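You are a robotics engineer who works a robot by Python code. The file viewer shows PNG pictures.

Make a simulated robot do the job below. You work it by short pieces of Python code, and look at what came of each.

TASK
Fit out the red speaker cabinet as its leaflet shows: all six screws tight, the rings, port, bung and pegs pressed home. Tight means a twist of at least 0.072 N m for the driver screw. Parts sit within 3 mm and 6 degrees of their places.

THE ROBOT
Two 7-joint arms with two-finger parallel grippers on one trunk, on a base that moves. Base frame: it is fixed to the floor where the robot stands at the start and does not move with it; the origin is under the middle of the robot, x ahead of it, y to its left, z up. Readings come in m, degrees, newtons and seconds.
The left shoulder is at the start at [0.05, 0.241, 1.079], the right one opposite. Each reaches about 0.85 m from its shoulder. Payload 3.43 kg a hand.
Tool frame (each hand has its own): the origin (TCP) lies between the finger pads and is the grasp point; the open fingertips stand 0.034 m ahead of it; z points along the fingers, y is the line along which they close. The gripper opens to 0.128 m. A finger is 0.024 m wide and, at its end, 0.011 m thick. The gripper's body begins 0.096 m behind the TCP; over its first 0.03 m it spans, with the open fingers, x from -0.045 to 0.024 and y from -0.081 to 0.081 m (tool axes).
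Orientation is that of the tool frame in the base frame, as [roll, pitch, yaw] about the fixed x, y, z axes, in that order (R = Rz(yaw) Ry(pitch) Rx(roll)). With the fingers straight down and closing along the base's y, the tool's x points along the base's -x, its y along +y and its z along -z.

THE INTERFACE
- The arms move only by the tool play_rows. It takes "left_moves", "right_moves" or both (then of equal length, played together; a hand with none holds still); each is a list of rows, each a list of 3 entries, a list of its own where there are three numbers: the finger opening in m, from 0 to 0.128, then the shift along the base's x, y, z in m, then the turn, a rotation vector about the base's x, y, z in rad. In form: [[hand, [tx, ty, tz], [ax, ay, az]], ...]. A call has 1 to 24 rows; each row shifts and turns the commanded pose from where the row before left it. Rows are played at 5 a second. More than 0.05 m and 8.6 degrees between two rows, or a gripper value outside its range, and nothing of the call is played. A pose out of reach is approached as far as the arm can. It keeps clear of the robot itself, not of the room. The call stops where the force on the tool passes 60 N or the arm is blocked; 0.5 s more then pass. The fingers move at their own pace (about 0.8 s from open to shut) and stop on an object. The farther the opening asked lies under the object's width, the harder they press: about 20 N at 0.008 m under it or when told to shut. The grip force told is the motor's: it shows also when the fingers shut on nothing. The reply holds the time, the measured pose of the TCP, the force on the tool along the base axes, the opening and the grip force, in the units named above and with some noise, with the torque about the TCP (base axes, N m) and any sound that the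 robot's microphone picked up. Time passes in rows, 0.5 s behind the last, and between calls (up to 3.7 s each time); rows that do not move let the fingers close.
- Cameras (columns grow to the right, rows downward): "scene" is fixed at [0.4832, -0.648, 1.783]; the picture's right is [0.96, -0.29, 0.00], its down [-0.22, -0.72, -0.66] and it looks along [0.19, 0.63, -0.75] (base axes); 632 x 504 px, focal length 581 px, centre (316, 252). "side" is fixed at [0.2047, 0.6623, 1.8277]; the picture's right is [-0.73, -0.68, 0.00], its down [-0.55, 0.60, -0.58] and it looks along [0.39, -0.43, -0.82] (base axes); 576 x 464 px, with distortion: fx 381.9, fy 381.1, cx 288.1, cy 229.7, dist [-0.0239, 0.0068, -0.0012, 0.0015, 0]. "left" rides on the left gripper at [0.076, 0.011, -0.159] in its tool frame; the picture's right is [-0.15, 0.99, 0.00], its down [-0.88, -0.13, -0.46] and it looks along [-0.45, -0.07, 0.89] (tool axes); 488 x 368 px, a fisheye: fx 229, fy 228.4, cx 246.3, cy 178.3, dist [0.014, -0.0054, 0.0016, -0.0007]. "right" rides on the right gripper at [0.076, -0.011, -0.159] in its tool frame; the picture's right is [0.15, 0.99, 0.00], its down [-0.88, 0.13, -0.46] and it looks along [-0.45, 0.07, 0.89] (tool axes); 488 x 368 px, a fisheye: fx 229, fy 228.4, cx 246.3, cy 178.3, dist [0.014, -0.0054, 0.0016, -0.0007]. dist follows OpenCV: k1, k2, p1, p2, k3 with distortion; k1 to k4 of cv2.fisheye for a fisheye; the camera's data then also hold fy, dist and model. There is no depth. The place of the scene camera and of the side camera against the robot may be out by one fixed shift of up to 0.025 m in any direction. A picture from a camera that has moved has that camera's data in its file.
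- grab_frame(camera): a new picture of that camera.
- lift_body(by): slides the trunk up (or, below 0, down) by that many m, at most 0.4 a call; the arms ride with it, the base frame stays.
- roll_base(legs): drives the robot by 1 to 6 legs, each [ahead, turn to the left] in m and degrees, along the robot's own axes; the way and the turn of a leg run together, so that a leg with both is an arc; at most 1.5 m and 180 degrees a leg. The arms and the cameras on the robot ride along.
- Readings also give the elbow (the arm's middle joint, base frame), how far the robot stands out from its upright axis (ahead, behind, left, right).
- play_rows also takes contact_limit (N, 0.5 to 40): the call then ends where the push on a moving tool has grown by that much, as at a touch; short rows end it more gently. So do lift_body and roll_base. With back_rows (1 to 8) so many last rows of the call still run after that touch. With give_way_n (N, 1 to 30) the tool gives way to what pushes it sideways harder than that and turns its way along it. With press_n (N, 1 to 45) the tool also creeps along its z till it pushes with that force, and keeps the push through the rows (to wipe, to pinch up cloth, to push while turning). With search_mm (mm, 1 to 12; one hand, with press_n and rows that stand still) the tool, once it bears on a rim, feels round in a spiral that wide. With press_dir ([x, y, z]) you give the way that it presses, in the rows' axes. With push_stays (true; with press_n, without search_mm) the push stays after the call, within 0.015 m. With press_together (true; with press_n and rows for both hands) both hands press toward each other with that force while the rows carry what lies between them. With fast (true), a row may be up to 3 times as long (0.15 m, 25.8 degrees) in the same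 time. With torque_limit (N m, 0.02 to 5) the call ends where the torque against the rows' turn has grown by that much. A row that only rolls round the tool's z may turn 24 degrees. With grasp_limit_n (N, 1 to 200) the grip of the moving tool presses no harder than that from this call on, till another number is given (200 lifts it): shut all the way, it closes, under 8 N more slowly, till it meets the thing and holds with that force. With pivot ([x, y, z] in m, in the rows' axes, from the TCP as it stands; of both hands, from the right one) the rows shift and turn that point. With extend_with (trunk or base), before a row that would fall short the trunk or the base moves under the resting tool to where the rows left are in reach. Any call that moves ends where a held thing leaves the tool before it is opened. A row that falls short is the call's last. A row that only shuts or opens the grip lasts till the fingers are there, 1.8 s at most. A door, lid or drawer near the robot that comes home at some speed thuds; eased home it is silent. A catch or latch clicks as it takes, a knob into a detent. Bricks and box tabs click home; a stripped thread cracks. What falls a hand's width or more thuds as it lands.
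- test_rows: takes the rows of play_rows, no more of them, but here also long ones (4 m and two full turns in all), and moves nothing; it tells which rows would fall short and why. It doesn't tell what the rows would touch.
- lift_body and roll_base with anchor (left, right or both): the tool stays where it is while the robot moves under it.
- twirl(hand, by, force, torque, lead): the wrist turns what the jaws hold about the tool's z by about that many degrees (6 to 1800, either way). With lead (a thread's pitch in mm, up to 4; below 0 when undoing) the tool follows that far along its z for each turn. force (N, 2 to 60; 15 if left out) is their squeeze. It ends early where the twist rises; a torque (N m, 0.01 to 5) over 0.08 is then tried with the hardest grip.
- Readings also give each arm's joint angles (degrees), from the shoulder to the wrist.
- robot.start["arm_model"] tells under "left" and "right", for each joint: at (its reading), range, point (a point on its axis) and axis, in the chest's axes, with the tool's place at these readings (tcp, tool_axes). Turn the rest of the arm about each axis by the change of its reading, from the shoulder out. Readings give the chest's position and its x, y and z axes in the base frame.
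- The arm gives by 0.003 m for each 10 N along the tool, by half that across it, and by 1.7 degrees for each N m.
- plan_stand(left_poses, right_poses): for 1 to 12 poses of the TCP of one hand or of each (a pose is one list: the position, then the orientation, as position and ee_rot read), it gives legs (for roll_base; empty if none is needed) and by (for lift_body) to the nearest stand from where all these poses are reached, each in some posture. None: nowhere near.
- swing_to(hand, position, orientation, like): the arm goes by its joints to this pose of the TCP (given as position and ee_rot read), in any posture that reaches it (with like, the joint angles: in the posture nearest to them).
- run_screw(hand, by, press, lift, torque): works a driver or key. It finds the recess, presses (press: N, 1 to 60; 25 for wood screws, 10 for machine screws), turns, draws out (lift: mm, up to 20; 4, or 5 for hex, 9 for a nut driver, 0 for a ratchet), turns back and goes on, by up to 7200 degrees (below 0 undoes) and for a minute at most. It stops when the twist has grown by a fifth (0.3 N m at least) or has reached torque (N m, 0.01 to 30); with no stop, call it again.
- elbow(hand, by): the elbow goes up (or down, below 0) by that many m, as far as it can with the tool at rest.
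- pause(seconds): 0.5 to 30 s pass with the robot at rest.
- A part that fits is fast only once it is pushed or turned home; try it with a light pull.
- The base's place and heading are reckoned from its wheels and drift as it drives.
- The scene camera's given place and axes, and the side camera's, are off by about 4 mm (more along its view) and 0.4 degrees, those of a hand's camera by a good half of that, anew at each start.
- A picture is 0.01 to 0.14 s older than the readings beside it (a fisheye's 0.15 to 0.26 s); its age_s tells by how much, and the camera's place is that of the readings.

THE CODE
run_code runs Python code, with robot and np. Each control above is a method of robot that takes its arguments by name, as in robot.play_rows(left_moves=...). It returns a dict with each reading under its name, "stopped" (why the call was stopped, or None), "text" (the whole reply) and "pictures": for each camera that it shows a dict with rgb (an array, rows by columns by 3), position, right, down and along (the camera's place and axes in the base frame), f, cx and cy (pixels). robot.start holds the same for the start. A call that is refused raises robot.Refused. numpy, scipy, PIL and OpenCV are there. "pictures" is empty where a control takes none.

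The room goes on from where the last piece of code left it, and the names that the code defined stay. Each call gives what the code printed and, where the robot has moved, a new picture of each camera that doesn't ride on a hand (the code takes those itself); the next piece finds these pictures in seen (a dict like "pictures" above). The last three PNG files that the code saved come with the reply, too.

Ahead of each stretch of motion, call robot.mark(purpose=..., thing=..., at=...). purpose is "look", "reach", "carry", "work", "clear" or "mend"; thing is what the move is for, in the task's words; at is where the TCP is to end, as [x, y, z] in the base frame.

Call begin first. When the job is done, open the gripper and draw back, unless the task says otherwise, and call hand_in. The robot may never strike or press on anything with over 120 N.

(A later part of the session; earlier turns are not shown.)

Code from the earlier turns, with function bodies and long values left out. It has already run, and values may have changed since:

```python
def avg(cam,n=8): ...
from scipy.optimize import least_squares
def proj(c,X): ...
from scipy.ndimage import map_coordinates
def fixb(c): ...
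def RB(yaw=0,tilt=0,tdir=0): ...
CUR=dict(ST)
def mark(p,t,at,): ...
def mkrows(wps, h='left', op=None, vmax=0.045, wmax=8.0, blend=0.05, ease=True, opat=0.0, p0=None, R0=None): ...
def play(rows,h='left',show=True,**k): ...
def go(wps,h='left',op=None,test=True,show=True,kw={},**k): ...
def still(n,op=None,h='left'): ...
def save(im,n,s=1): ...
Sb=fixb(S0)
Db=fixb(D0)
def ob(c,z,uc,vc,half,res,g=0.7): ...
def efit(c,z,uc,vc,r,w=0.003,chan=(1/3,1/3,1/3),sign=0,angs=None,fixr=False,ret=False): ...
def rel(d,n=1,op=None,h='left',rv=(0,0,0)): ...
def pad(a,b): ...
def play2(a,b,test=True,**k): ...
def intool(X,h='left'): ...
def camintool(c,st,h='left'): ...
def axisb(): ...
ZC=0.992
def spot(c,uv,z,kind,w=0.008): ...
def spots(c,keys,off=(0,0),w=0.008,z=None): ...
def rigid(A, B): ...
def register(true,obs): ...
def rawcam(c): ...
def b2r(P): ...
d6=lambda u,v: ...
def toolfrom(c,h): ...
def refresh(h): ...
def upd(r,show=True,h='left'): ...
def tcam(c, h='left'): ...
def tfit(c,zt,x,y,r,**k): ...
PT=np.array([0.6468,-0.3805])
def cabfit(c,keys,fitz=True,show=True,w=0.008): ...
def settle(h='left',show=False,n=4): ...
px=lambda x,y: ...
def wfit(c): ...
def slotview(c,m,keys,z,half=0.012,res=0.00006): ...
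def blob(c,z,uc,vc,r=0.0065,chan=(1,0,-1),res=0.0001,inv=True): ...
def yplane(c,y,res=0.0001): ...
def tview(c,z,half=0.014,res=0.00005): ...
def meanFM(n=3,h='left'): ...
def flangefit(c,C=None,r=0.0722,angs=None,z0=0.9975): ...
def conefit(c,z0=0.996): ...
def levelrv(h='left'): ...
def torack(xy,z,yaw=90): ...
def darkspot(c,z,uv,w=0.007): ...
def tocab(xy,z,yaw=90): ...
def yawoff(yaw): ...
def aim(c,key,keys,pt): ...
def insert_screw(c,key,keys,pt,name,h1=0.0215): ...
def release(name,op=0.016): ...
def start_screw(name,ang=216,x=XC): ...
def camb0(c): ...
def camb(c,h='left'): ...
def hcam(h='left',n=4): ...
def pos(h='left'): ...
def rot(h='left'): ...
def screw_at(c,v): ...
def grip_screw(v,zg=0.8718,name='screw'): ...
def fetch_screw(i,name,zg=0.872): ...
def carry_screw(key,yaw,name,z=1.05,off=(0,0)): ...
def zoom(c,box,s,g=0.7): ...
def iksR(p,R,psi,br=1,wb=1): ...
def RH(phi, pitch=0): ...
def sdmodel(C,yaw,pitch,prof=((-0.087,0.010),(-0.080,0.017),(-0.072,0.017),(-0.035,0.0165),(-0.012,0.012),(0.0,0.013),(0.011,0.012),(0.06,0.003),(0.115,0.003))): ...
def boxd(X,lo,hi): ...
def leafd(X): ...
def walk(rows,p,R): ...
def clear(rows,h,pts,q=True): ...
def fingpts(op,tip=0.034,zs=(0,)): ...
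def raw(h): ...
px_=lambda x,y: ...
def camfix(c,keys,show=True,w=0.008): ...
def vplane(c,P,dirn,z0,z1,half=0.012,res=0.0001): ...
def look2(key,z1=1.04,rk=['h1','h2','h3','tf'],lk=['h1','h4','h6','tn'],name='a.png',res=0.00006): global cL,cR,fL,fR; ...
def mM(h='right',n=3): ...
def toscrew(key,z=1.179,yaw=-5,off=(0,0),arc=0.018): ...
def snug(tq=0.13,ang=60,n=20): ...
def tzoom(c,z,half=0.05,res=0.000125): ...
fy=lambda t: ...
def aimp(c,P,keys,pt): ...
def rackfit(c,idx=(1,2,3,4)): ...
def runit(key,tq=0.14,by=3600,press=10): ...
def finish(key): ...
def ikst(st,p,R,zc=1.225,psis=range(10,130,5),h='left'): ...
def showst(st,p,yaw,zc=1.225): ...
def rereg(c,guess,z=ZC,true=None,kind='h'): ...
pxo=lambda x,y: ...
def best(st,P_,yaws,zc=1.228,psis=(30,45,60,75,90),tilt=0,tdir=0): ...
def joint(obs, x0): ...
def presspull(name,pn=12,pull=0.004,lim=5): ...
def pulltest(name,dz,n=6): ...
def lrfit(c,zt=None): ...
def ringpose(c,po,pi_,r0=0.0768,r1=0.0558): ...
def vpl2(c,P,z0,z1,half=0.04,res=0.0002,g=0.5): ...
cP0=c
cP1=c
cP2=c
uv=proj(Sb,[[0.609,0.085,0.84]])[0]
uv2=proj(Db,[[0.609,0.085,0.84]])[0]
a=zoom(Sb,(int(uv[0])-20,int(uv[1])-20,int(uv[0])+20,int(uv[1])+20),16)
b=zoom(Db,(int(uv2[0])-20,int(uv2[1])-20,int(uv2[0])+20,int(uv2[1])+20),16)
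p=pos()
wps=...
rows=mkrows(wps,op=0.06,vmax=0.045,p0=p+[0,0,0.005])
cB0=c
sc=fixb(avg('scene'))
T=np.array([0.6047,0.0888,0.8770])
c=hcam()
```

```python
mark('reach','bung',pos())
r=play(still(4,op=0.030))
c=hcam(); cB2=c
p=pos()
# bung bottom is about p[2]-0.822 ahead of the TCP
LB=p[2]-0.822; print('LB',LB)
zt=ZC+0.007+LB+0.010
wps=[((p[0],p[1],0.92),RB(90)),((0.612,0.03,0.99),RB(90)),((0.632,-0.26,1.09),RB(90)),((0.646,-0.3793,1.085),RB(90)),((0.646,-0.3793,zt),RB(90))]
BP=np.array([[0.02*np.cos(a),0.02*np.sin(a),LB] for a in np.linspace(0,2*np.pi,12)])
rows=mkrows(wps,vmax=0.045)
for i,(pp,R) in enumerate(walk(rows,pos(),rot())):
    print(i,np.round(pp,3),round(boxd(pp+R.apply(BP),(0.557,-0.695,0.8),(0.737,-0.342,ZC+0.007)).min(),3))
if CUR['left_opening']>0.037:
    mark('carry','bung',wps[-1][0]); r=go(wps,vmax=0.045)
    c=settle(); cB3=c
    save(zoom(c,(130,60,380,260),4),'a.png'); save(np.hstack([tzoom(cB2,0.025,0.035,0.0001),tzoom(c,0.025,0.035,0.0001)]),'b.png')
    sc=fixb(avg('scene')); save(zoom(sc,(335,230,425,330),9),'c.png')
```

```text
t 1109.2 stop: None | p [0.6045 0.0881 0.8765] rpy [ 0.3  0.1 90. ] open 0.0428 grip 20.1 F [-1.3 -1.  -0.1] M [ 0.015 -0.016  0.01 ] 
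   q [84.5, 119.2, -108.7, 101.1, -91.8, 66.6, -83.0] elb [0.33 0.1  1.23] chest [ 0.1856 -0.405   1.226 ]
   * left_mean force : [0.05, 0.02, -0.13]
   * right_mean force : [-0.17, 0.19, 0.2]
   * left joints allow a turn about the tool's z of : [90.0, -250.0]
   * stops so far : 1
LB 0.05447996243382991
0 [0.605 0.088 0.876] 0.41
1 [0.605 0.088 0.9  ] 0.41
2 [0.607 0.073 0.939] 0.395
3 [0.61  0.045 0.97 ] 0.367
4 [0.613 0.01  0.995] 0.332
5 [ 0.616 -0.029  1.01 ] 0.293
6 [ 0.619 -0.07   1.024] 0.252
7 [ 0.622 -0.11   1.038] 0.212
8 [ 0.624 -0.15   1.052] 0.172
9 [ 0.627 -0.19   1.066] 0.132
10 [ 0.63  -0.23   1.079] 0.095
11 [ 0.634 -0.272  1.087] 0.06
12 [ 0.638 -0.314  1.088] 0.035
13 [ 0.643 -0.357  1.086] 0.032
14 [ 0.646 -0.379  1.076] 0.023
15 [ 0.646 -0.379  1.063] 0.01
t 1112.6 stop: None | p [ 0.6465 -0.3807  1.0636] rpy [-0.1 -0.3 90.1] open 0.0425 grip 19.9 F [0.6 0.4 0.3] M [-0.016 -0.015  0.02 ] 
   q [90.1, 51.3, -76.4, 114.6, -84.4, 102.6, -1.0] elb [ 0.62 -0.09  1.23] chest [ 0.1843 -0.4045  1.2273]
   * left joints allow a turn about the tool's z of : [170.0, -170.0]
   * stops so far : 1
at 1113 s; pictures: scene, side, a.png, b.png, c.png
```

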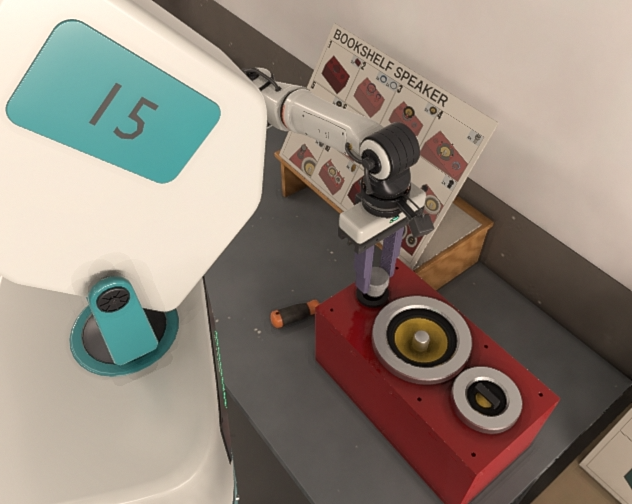

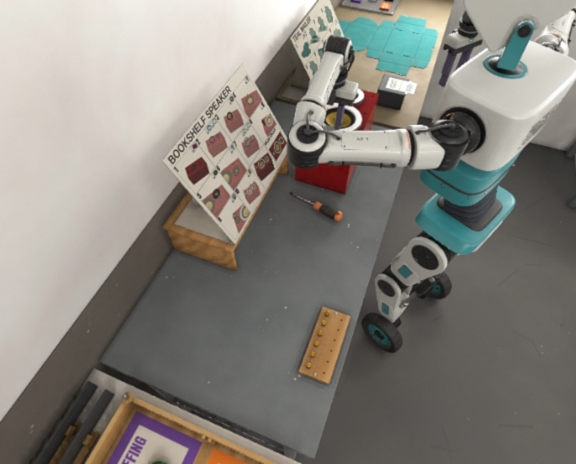

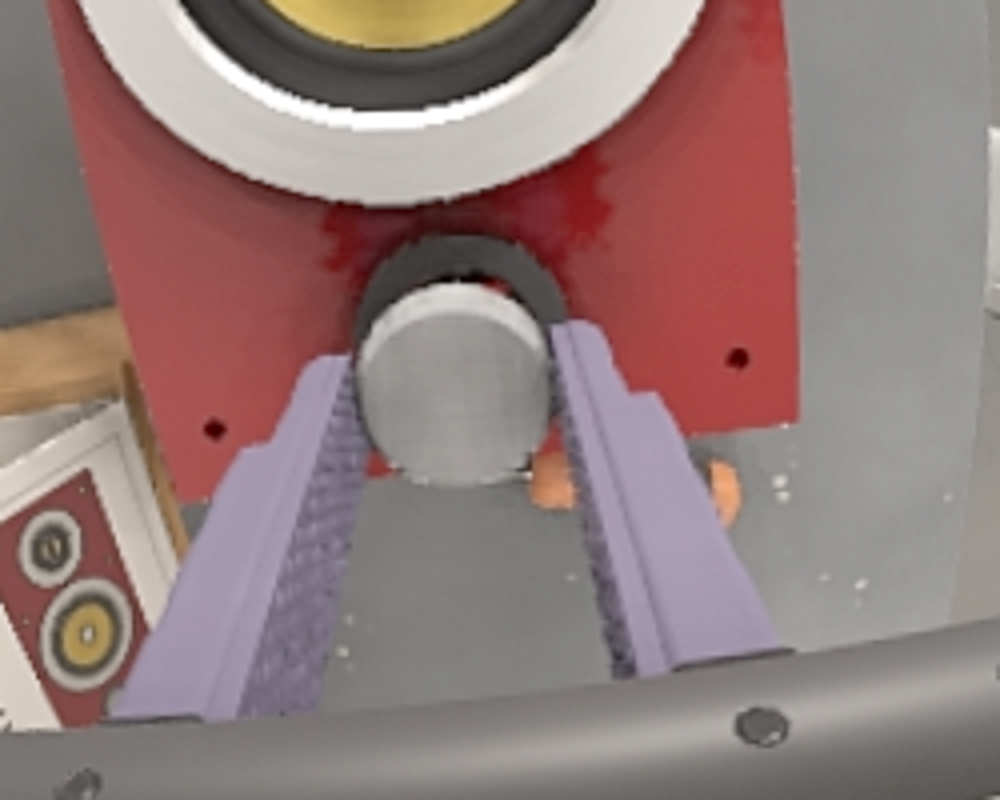

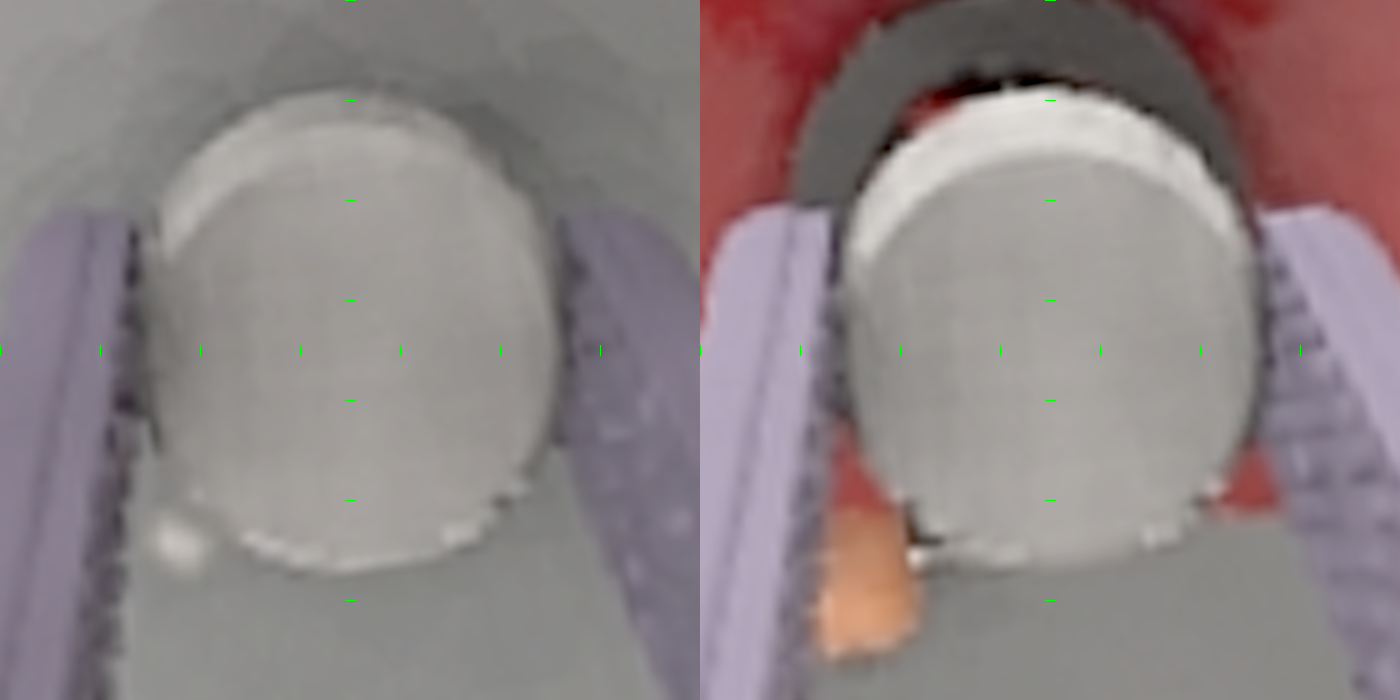

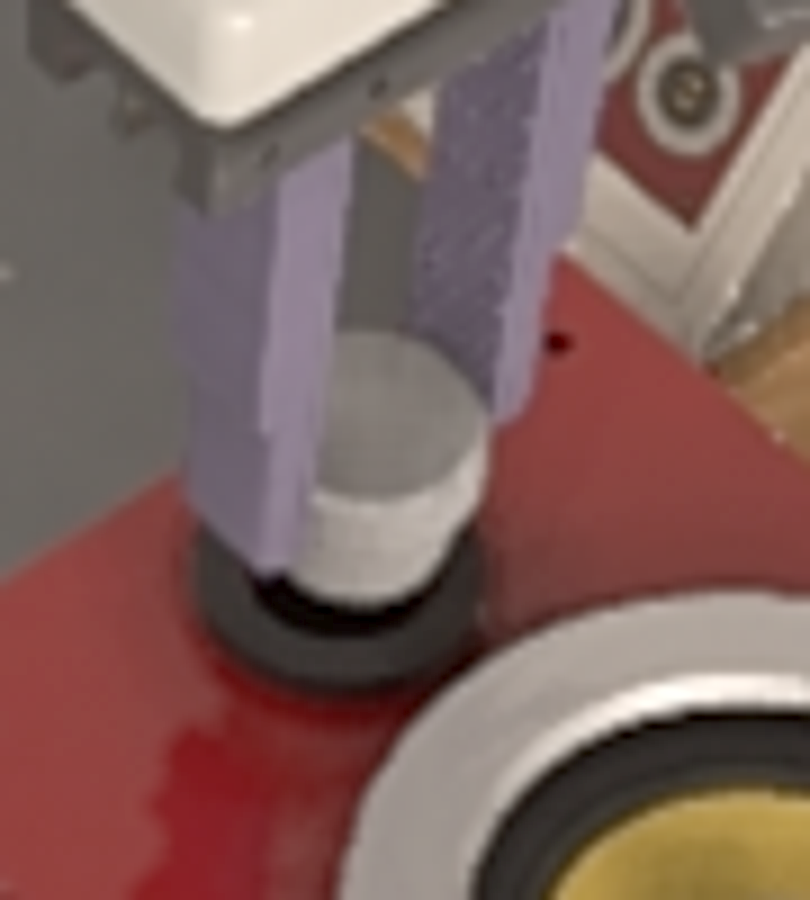

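```python
d,h,q=aimp(c,PT,['h1','h2'],(0.0002,0,LB))
z0=pos()[2]; mark('carry','bung',pos()+np.r_[d,-0.028])
r=play(rel(np.r_[d,-0.004],2,rv=levelrv() if False else (0,0,0))+rel((0,0,-0.004),2)+rel((0,0,-0.016),8)+rel((0,0,-0.008),6),contact_limit=3)
print('went',round((z0-pos()[2])*1000,1))
c=hcam(); cB4=c
d,h,q=aimp(c,PT,['h1','h2'],(0.0002,0,0.0312))
save(zoom(c,(130,60,380,260),4),'a.png')
sc=fixb(avg('scene')); save(zoom(sc,(335,230,425,330),9),'c.png')
```

```text
cab du,dv mm [-1.16 -0.07] deg 0.131 dz 0.76 {'h1': [0.0, 0.0], 'h2': [0.0, 0.0]}
aim [-1.16 -0.16] point over baffle 16.6 yaw err -89.91
t 1115.7 stop: stopped in row 10 (left hand): the force on the tool changed by as much as was asked; the commanded pose now lies on the row's line, as far along as the tool got | p [ 0.6458 -0.3798  1.048 ] rpy [-0.1 -0.4 90.1] open 0.0425 grip 20.2 F [-0.2  1.8 -0.1] M [ 0.126 -0.005  0.02 ] 
   q [88.4, 51.6, -77.3, 115.3, -86.1, 101.3, -0.9] elb [ 0.62 -0.09  1.23] chest [ 0.1843 -0.4043  1.2273]
   * left joints allow a turn about the tool's z of : [170.0, -170.0]
   * stops so far : 1
   * stopped in row 10 (left hand) : the force on the tool changed by as much as was asked; the commanded pose now lies on the row's line, as far along as the tool got
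went 15.8
cab du,dv mm [-0.84 -0.32] deg 0.104 dz 0.6 {'h1': [0.0, -0.0], 'h2': [0.0, 0.0]}
aim [-0.13 -1.01] point over baffle 24.2 yaw err -89.97
at 1116 s; pictures: scene, side, a.png, c.png
```

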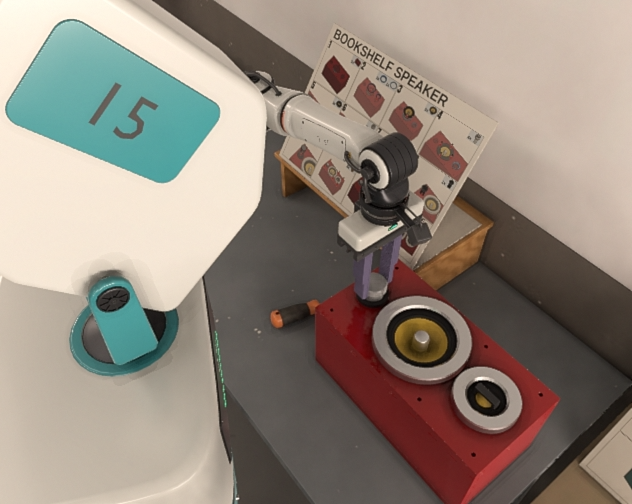

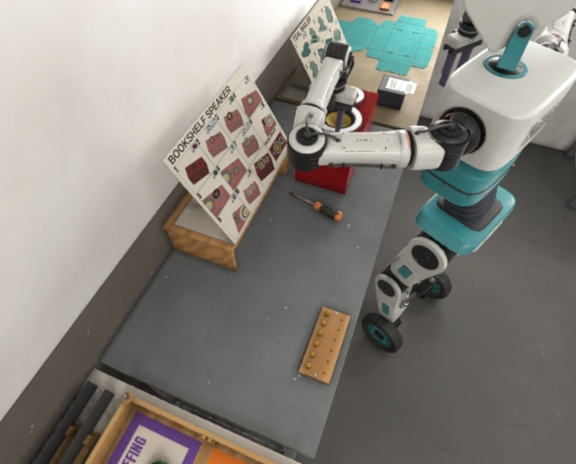

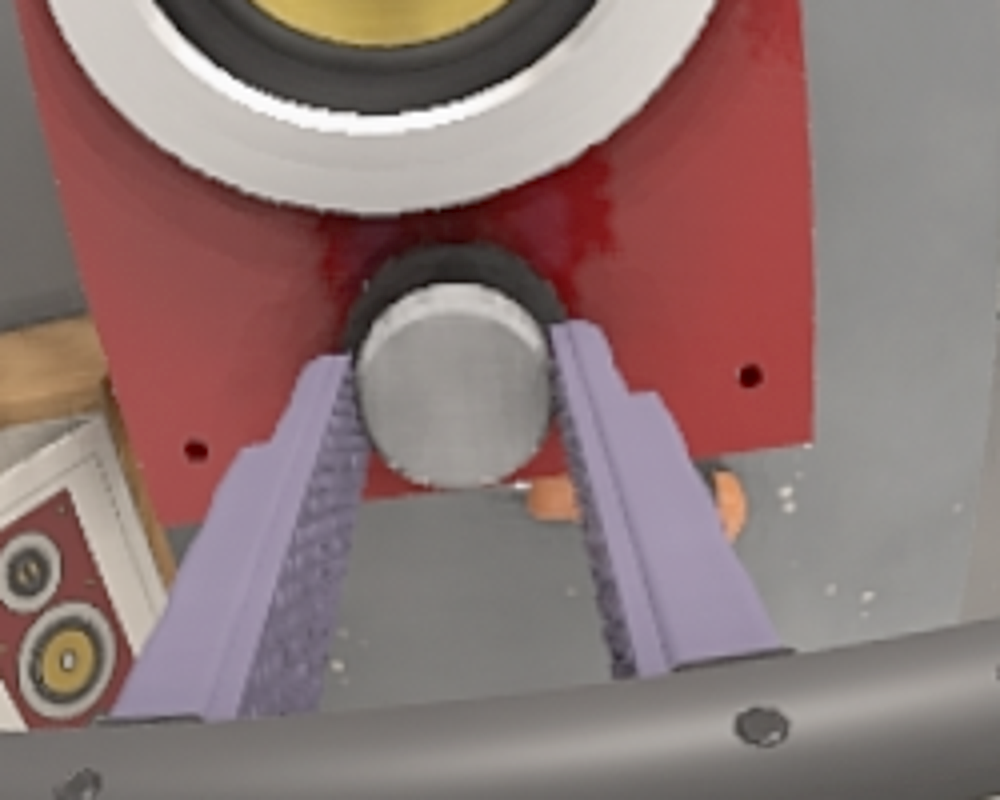

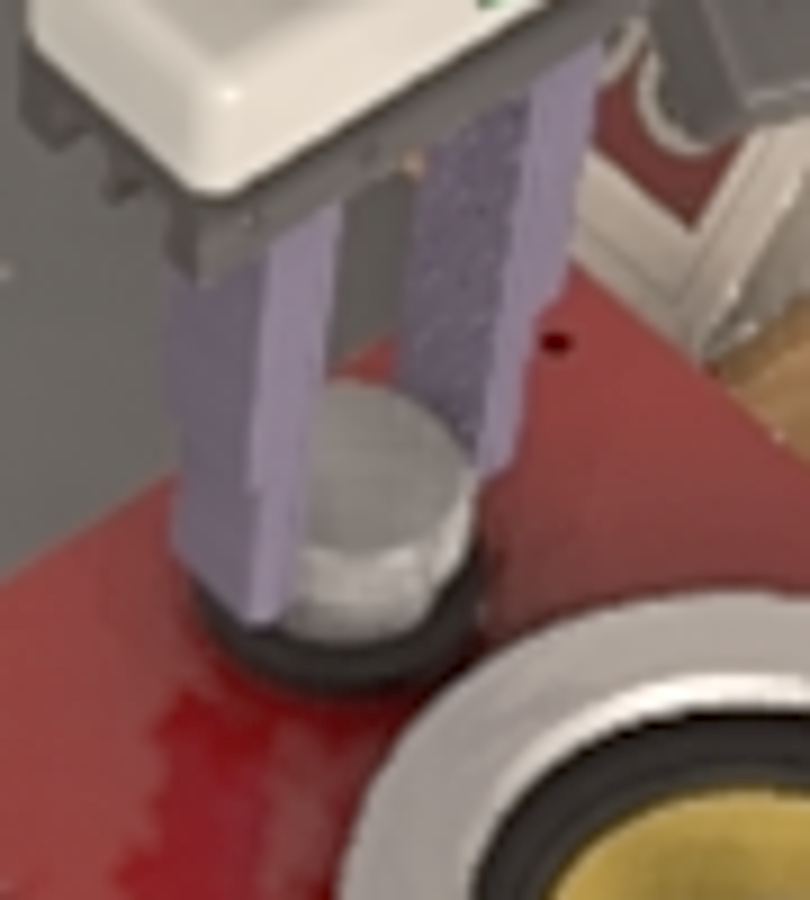

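```python
z0=pos()[2]; mark('carry','bung',pos()+[0,0.0005,-0.012])
r=play(rel((0,0.0013,-0.0005),1)+rel((0,0,-0.016),12),contact_limit=4)
print('went',round((z0-pos()[2])*1000,1))
c=hcam(); cB5=c
d,h,q=aimp(c,PT,['h1','h2'],(0.0002,0,0.0312))
save(zoom(c,(130,60,380,260),4),'a.png')
sc=fixb(avg('scene')); save(zoom(sc,(335,230,425,330),9),'c.png')
```

```text
t 1118.7 stop: None | p [ 0.6456 -0.3787  1.0322] rpy [ 0.1 -0.  90.1] open 0.0425 grip 19.3 F [0.9 1.7 1.8] M [-0.051  0.062  0.02 ] 
   q [86.5, 52.5, -78.0, 116.0, -87.9, 99.4, -1.4] elb [ 0.62 -0.08  1.22] chest [ 0.1844 -0.4045  1.2273]
   * left joints allow a turn about the tool's z of : [170.0, -170.0]
   * heard : snap
   * stops so far : 1
went 15.8
cab du,dv mm [-1.7   0.03] deg -0.049 dz -0.84 {'h1': [-0.0, -0.0], 'h2': [0.0, -0.0]}
aim [-0.35 -1.57] point over baffle 9.8 yaw err -90.12
at 1119 s; pictures: scene, side, a.png, c.png
```

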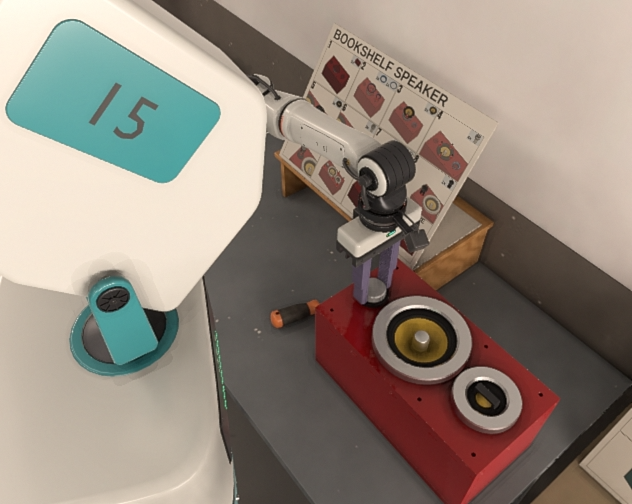

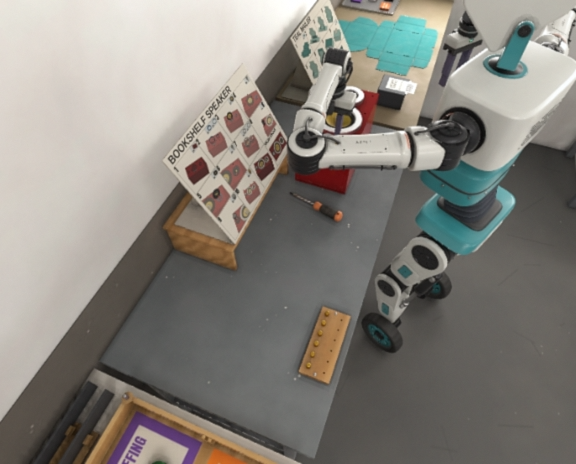

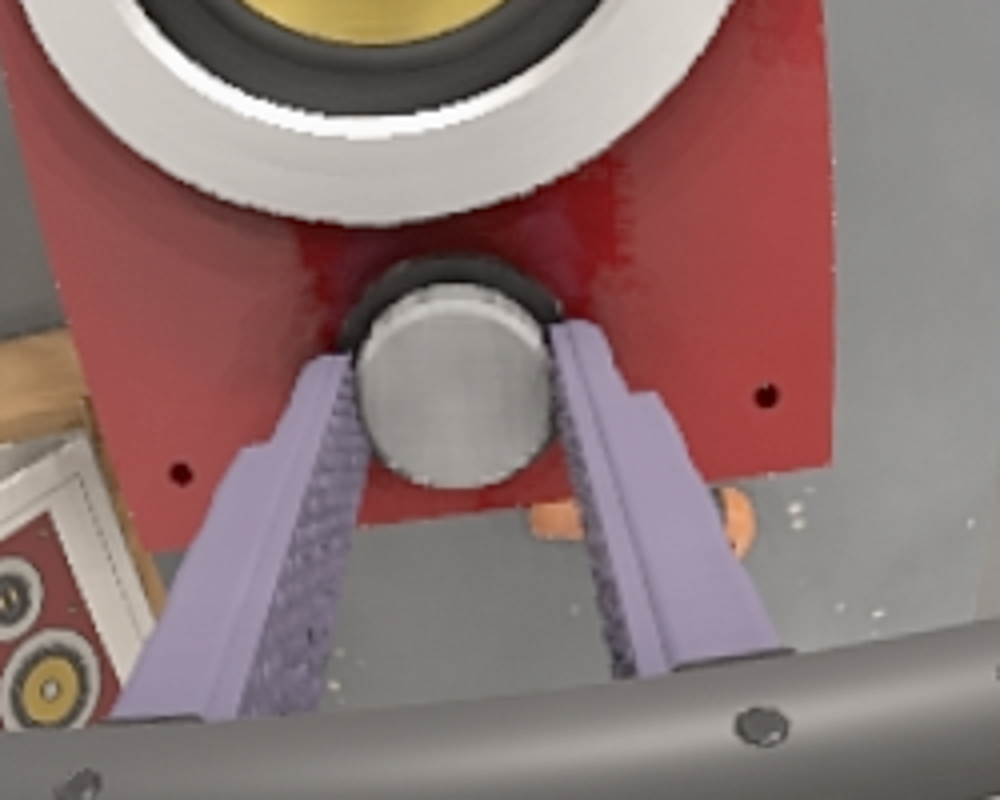

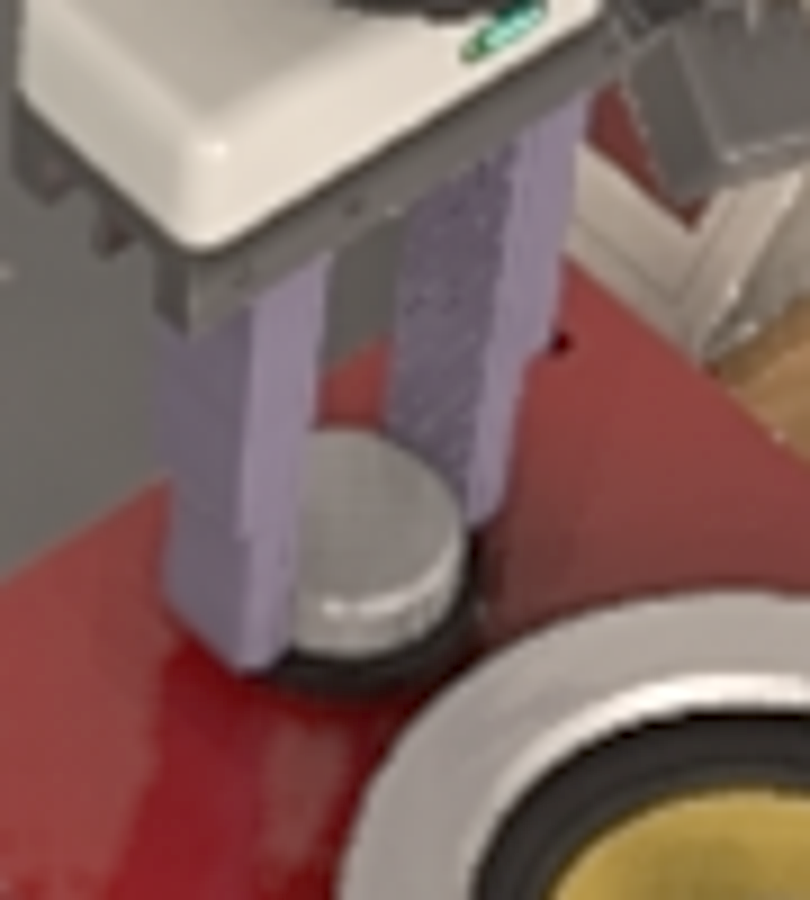

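```python
z0=pos()[2]
r=presspull('bung',10); Fz=CUR['left_ft_force'][2]
print('went',round((z0-pos()[2])*1000,1))
r=pulltest('bung',0.00045*Fz+0.0008,4)
upd(robot.pause(seconds=0.5))
c=hcam(); cB6=c
d,h,q=aimp(c,PT,['h1','h2'],(0.0002,0,0.0312))
sc=fixb(avg('scene')); save(zoom(sc,(335,230,425,330),9),'c.png')
```

```text
t 1119.8 stop: None | p [ 0.6456 -0.3786  1.032 ] rpy [ 0.   0.  90.1] open 0.0425 grip 20.5 F [ 0.2  1.7 10. ] M [0.034 0.147 0.01 ] 
   q [86.4, 52.5, -77.9, 116.0, -88.0, 99.4, -1.5] elb [ 0.62 -0.08  1.22] chest [ 0.1844 -0.4047  1.2287]
   * left_mean force : [-0.53, 1.38, 8.71]
   * right_mean force : [0.05, 0.31, 0.26]
   * left joints allow a turn about the tool's z of : [170.0, -170.0]
   * stops so far : 1
went 0.2
t 1121.5 stop: None | p [ 0.6456 -0.3786  1.032 ] rpy [ 0.1 -0.  90.1] open 0.0425 grip 20.2 F [-0.7 -0.8 -2.4] M [-0.051  0.062 -0.02 ] 
   q [86.4, 52.5, -77.9, 116.1, -87.9, 99.5, -1.3] elb [ 0.62 -0.08  1.22] chest [ 0.1857 -0.406   1.2269]
   * left_mean force : [0.59, 0.16, -2.97]
   * right_mean force : [0.22, 0.24, -0.13]
   * left joints allow a turn about the tool's z of : [170.0, -170.0]
   * stops so far : 1
pull F [0.59, 0.16, -2.97]
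t 1122.0 stop: None | p [ 0.6456 -0.3786  1.032 ] rpy [ 0.  -0.  90.1] open 0.0425 grip 20.4 F [-1.  -0.6 -3. ] M [-0.039  0.068  0.01 ] 
   q [86.4, 52.5, -77.9, 116.1, -87.9, 99.5, -1.3] elb [ 0.62 -0.08  1.22] chest [ 0.1857 -0.406   1.2269]
   * left_mean force : [0.15, 0.05, -2.97]
   * right_mean force : [0.0, -0.28, -0.26]
   * stops so far : 1
cab du,dv mm [-1.29 -0.15] deg 0.058 dz -0.39 {'h1': [0.0, 0.0], 'h2': [0.0, 0.0]}
aim [-0.23 -1.88] point over baffle 9.2 yaw err -90.0
at 1122 s; pictures: scene, side, c.png
```

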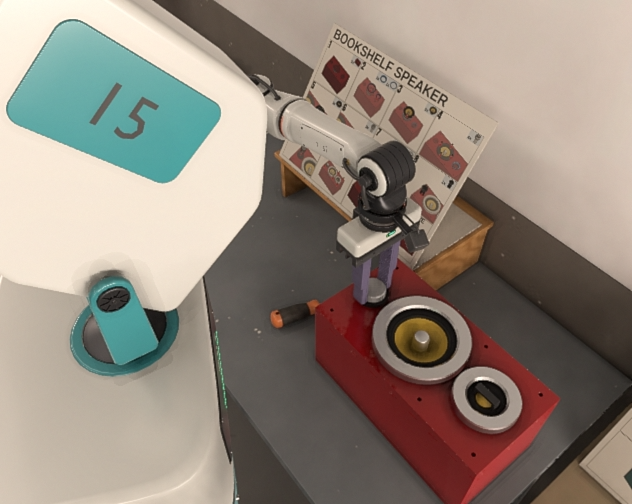

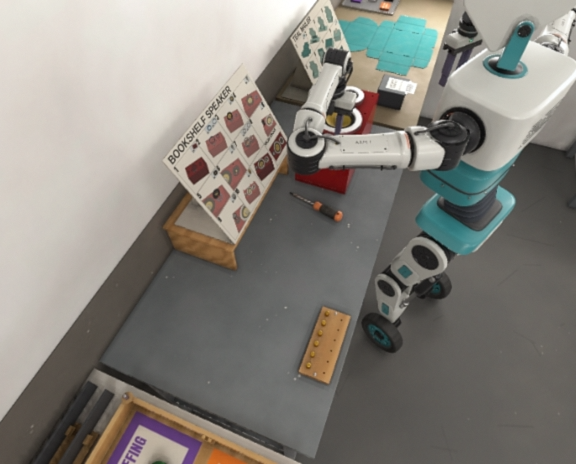

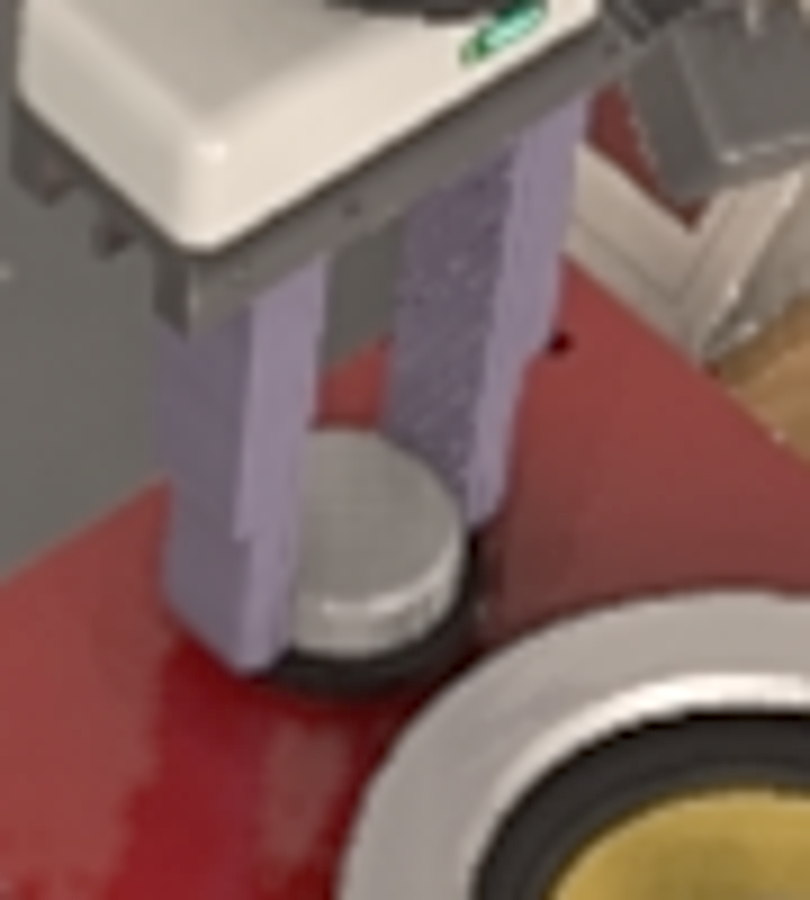

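```python
ims=[ob(cc,0.8505,0.465,0.185,0.10,0.0003) for cc in (cP0,cB0)]
save(np.hstack(ims),'a.png')
save(zoom(cB0,(320,110,440,240),7),'b.png')
```

```text
at 1122 s; pictures: a.png, b.png
```

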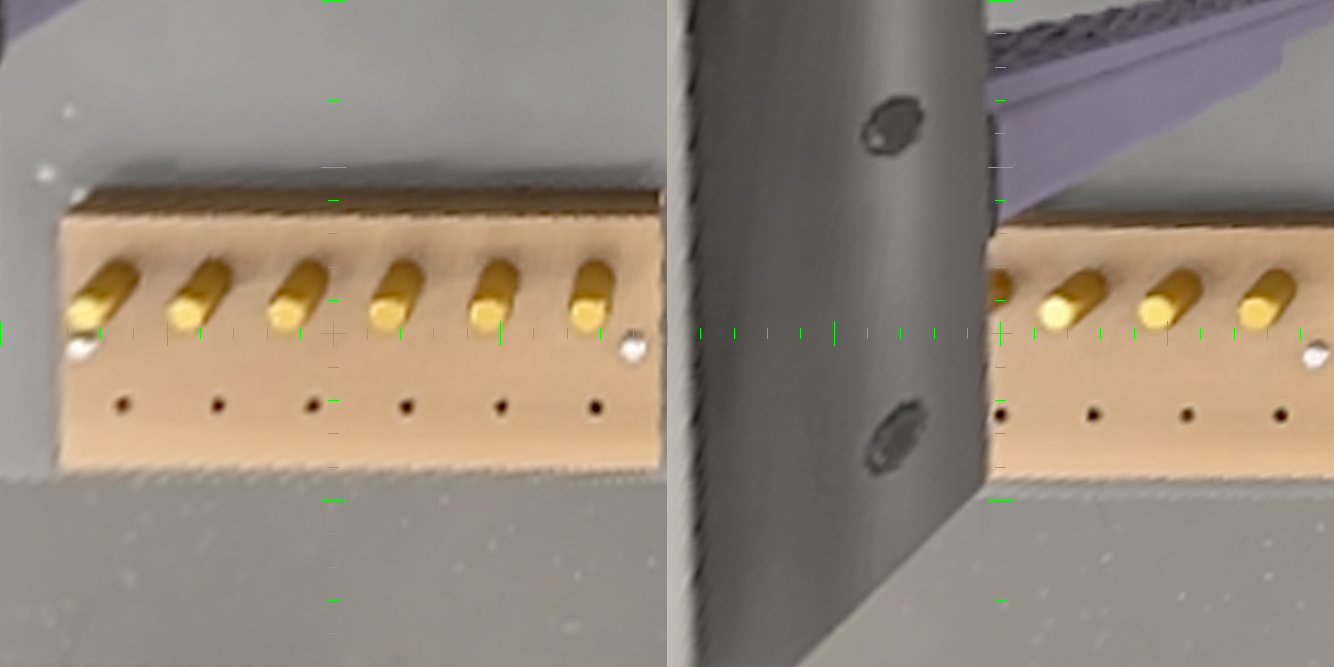

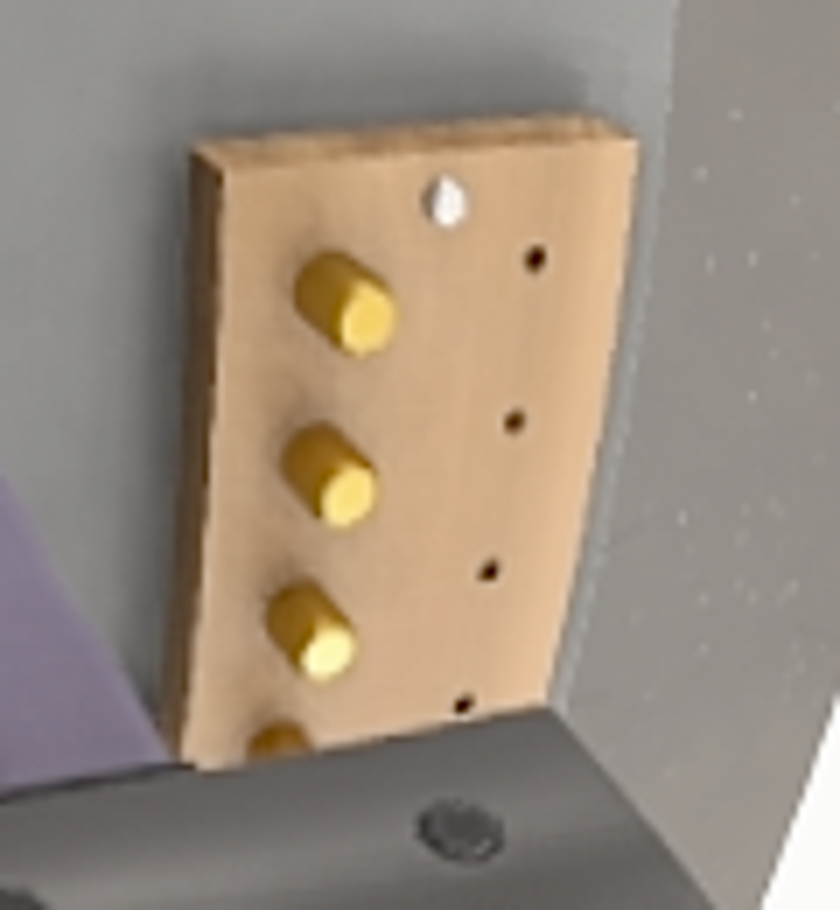

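```python
PEG=[np.array([0.471,0.1082+0.03*i]) for i in range(6)]
p=pos()
def pegpath(i,p,yaw=90,zh=0.895):
    return [((p[0],p[1],1.055),None),((0.62,-0.27,1.06),RB(yaw)),((0.52,PEG[i][1]-0.03,0.95),RB(yaw)),((*PEG[i],0.915),RB(yaw)),((*PEG[i],zh),RB(yaw))]
for i in range(6):
    rows=mkrows(pegpath(i,p,zh=0.8727),op=0.02)
    print(i,len(rows),robot.test_rows(left_moves=rows)['text'][:420])
    showst((0.186,-0.403,-25.0),np.r_[PEG[i],0.8727],90)
print(axisb(), CUR.keys())
```

```text
0 16 every row is in reach
(0.186, -0.403, -25.0) [0.471 0.108 0.873] 90 -> ([10, 15, 20, 25, 30, 35, 40, 45, 50, 55, 60, 65, 70, 110, 115, 120, 125], (10, -1, [15, 128, -97, 114, -37, 16, -123], 19))
1 16 every row is in reach
(0.186, -0.403, -25.0) [0.471 0.138 0.873] 90 -> ([10, 15, 20, 25, 30, 35, 40, 45, 50, 55, 60, 65, 70, 75, 110, 115, 120, 125], (10, -1, [17, 127, -100, 108, -29, 20, -133], 20))
2 17 every row is in reach
(0.186, -0.403, -25.0) [0.471 0.168 0.873] 90 -> ([10, 15, 20, 25, 30, 35, 40, 45, 50, 55, 60, 65, 70, 75, 80, 110, 115, 120, 125], (10, -1, [20, 125, -103, 101, -24, 24, -140], 21))
3 17 every row is in reach
(0.186, -0.403, -25.0) [0.471 0.198 0.873] 90 -> ([10, 15, 20, 25, 30, 35, 40, 45, 50, 55, 60, 65, 70, 75, 80, 85, 90, 110, 115, 120, 125], (10, -1, [23, 123, -106, 94, -21, 28, -145], 23))
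4 18 every row is in reach
(0.186, -0.403, -25.0) [0.471 0.228 0.873] 90 -> ([10, 15, 20, 25, 30, 35, 40, 45, 50, 55, 60, 65, 70, 75, 80, 85, 90, 95, 100, 105, 110, 115, 120, 125], (15, -1, [32, 122, -110, 86, -26, 34, -144], 25))
5 19 every row is in reach
(0.186, -0.403, -25.0) [0.471 0.258 0.873] 90 -> ([10, 15, 20, 25, 30, 35, 40, 45, 50, 55, 60, 65, 70, 75, 80, 85, 90, 95, 100, 105, 110, 110, 115, 115, 120, 120, 125, 125], (20, -1, [42, 121, -115, 77, -31, 41, -144], 26))
(array([ 0.1823, -0.4044]), np.float64(-25.062567187910485)) dict_keys(['stopped', 'text', 'time', 'left_position', 'left_ee_rot', 'left_ft_force', 'left_moment', 'left_opening', 'left_grip_force', 'left_joint angles', 'left_elbow', 'right_position', 'right_ee_rot', 'right_ft_force', 'right_moment', 'right_opening', 'right_grip_force', 'right_joint angles', 'right_elbow', 'trunk travel left (down, up)', 'robot x, y, heading', 'stands out', 'chest position', 'chest axes', 'pictures', 'arm_model', "left joints allow a turn about the tool's z of", 'left_mean force', 'right_mean force', 'stopped in row 10 (left hand)', "right joints allow a turn about the tool's z of", 'stops so far', 'stopped in leg 3', 'stopped in row 14 (left hand)', 'stopped in row 13 (left hand)', 'stopped in row 15 (left hand)', 'fingers rolled', 'strokes', 'stopped in row 6 (left hand)', 'stopped in row 5 (left hand)', 'stopped in row 7 (left hand)', 'turned', 'stopped in row 5 (right hand)', 'right_still pressing with', 'stopped in row 12 (right hand)', 'stopped in row 7 (right hand)', 'stopped in row 8 (right hand)', 'stopped in row 6 (right hand)', 'stopped in row 11 (left hand)', 'heard', 'stopped in row 12 (left hand)'])
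at 1122 s; pictures: scene, side
```

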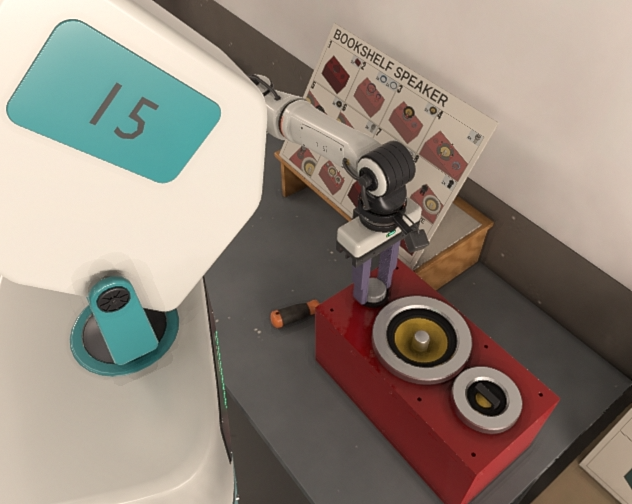

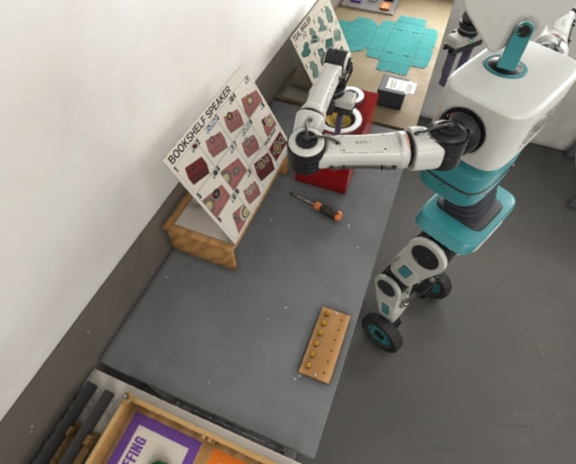

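```python
mark('clear','bung',pos()+[0,0,0.012])
r=play(rel((0,0,-0.0008),1,op=0.050)+still(1,op=0.050)+rel((0,0,0.005),1,op=0.050),show=False)
wps=pegpath(0,pos(),zh=0.889)
mark('reach','pegs',wps[-1][0])
r=go(wps,op=0.024,opat=1.5)
c=settle(); cG0=c
save(zoom(c,(170,90,330,220),6),'a.png'); save(ob(c,0.8505,0.465,0.125,0.05,0.000125),'b.png')
sc=fixb(avg('scene')); save(zoom(sc,(335,250,425,330),9),'c.png')
print(rackfit(c,(0,1,2)))
```

```text
t 1126.8 stop: None | p [0.4726 0.1071 0.8889] rpy [-0.  -0.1 90.1] open 0.0246 grip 0.0 F [-0.7  0.6  0.4] M [ 0.028 -0.011 -0.01 ] 
   q [76.2, 141.9, -110.3, 115.5, -92.5, 59.3, -92.5] elb [0.22 0.08 1.28] chest [ 0.1848 -0.4058  1.2287]
   * left joints allow a turn about the tool's z of : [80.0, -260.0]
   * stops so far : 1
[ 0.0016 -0.0075  0.0193]
at 1127 s; pictures: scene, side, a.png, b.png, c.png
```

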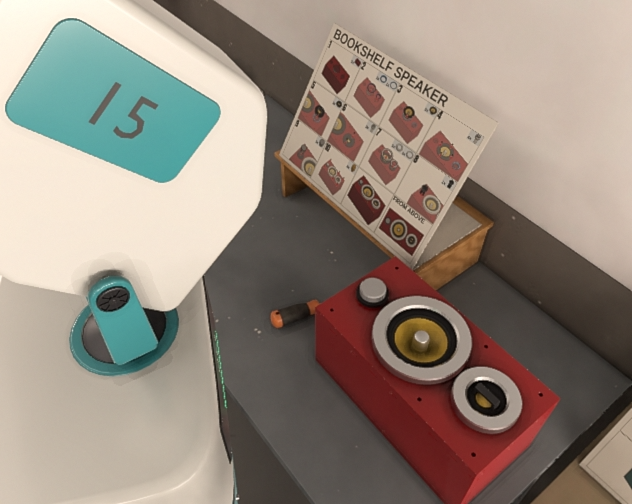

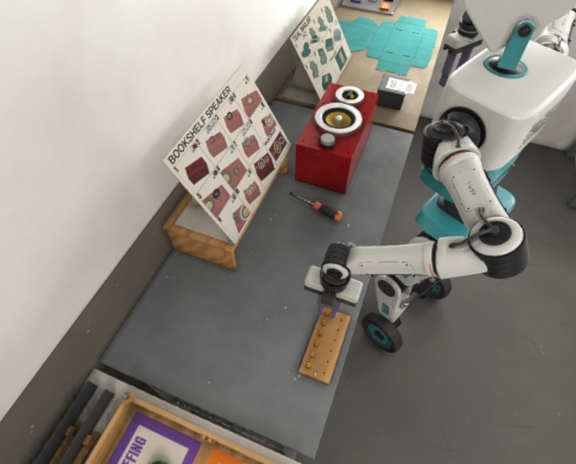

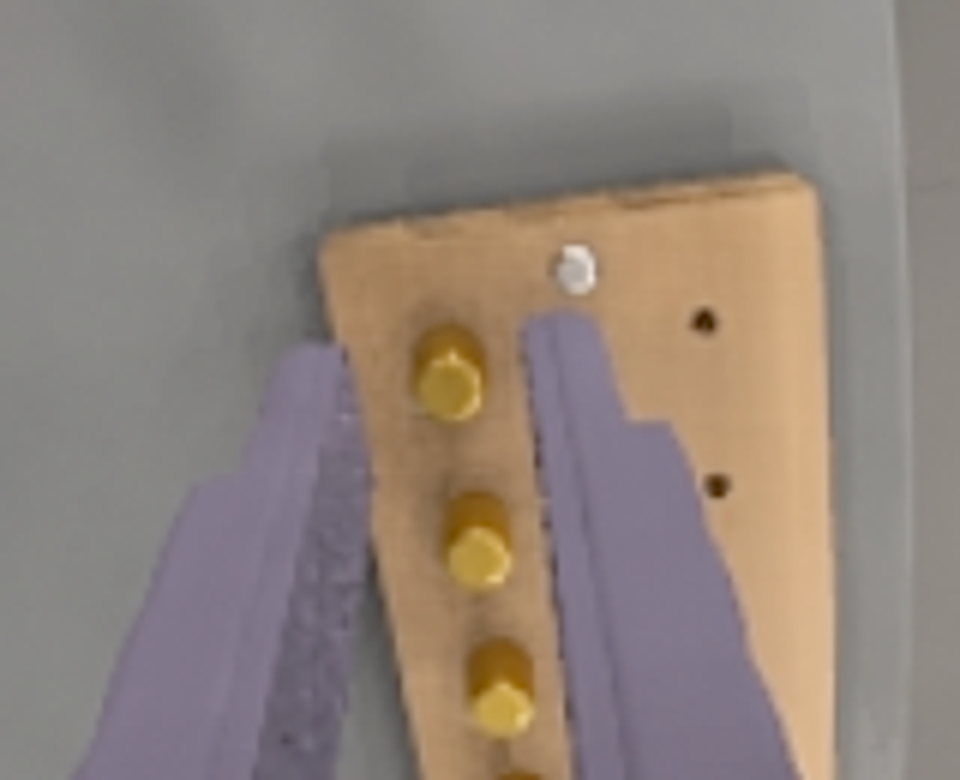

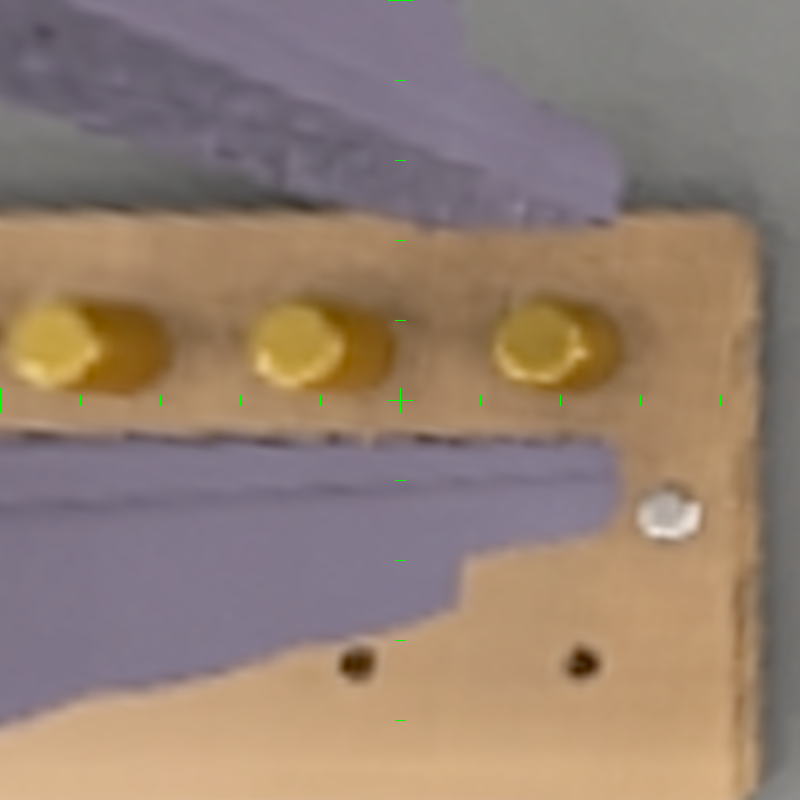

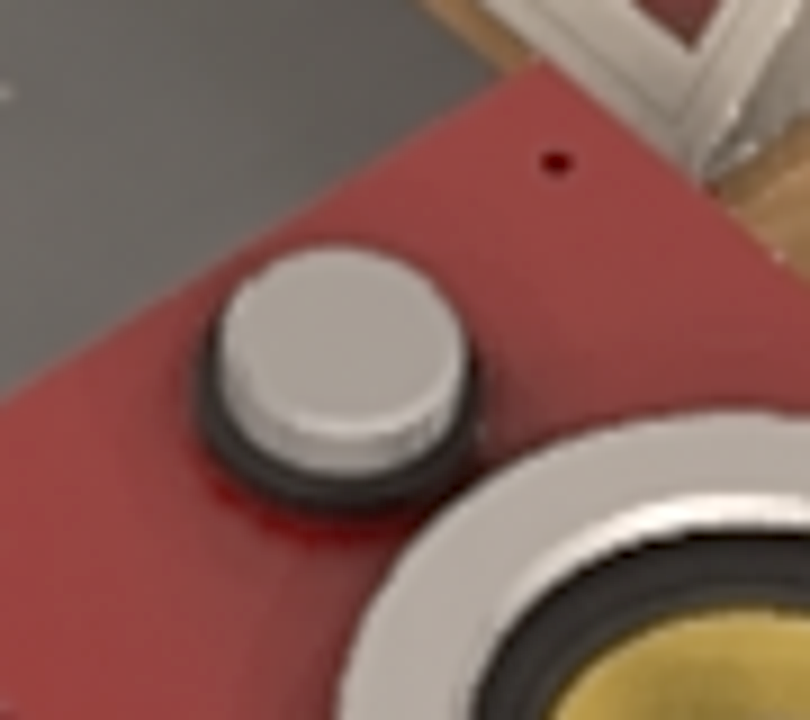

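```python
from scipy.spatial import ConvexHull
def feat(c,kind):
    im=c['rgb'].astype(float)
    if kind=='rack': return (im[...,1]-im[...,2])/(im.sum(2)+20)
    if kind=='cab': return (im[...,1]-im[...,2])/(im.sum(2)+20)
def circ(x,y,z,r,n=48):
    a=np.linspace(0,2*np.pi,n,endpoint=False); return np.c_[x+r*np.cos(a),y+r*np.sin(a),np.full(n,z)]
def outline(c,X,n=60):
    p=proj(c,X); h=ConvexHull(p); v=p[h.vertices]; v=np.vstack([v,v[:1]]); s=np.r_[0,np.cumsum(np.linalg.norm(np.diff(v,axis=0),axis=1))]
    t=np.linspace(0,s[-1],n,endpoint=False); P=np.c_[np.interp(t,s,v[:,0]),np.interp(t,s,v[:,1])]
    T=np.roll(P,-1,0)-np.roll(P,1,0); N=np.c_[T[:,1],-T[:,0]]; N/=np.linalg.norm(N,axis=1)[:,None]
    return P,N,h.equations
def edgepts(g,P,N,w=2.5):
    ss=np.arange(-w,w+.01,0.05); out=[]
    for p,n in zip(P,N):
        q=p+ss[:,None]*n; v=map_coordinates(g,[q[:,1],q[:,0]],order=1); a=v[:12].mean(); b=v[-12:].mean()
        if a-b<0.03: continue
        k=np.where(v>(a+b)/2)[0]
        if len(k): out.append(p+ss[k.max()]*n)
    return np.array(out)
def silfit(c,g,model,q0,mask=None,w=2.5,it=4):
    q=np.array(q0,float)
    for i in range(it):
        P,N,_=outline(c,model(q))
        if mask is not None: k=mask(P,N); P,N=P[k],N[k]
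        E=edgepts(g,P,N,w)
        def f(x):
            eq=ConvexHull(proj(c,model(x))).equations; return (E@eq[:,:2].T+eq[:,2]).max(1)
        s=least_squares(f,q,loss='soft_l1',f_scale=0.2,x_scale=1e-3,diff_step=None); q=s.x
    return q,np.median(np.abs(s.fun)),E
print('rack',rackfit(c,(0,1))*1000)
g=feat(c,'rack')
for i in range(3):
    q,e,E=silfit(c,g,lambda q:np.vstack([circ(q[0],q[1],0.8365,q[2]),circ(q[0],q[1],0.8365+q[3],q[2])]),[0.4719,0.1075+0.03*i,0.006,0.014]); print(np.round(q*1000,2),e,len(E))
```

```text
rack [-0.9356 -1.5996  4.3997]
[472.36 108.23   5.98   9.93] 0.23329675287303075 60
[472.34 137.91   5.57  13.42] 0.21620818131117403 60
[472.22 168.64   5.78  11.33] 0.12385271182888857 60
at 1127 s; pictures: none, as the robot has not moved
```

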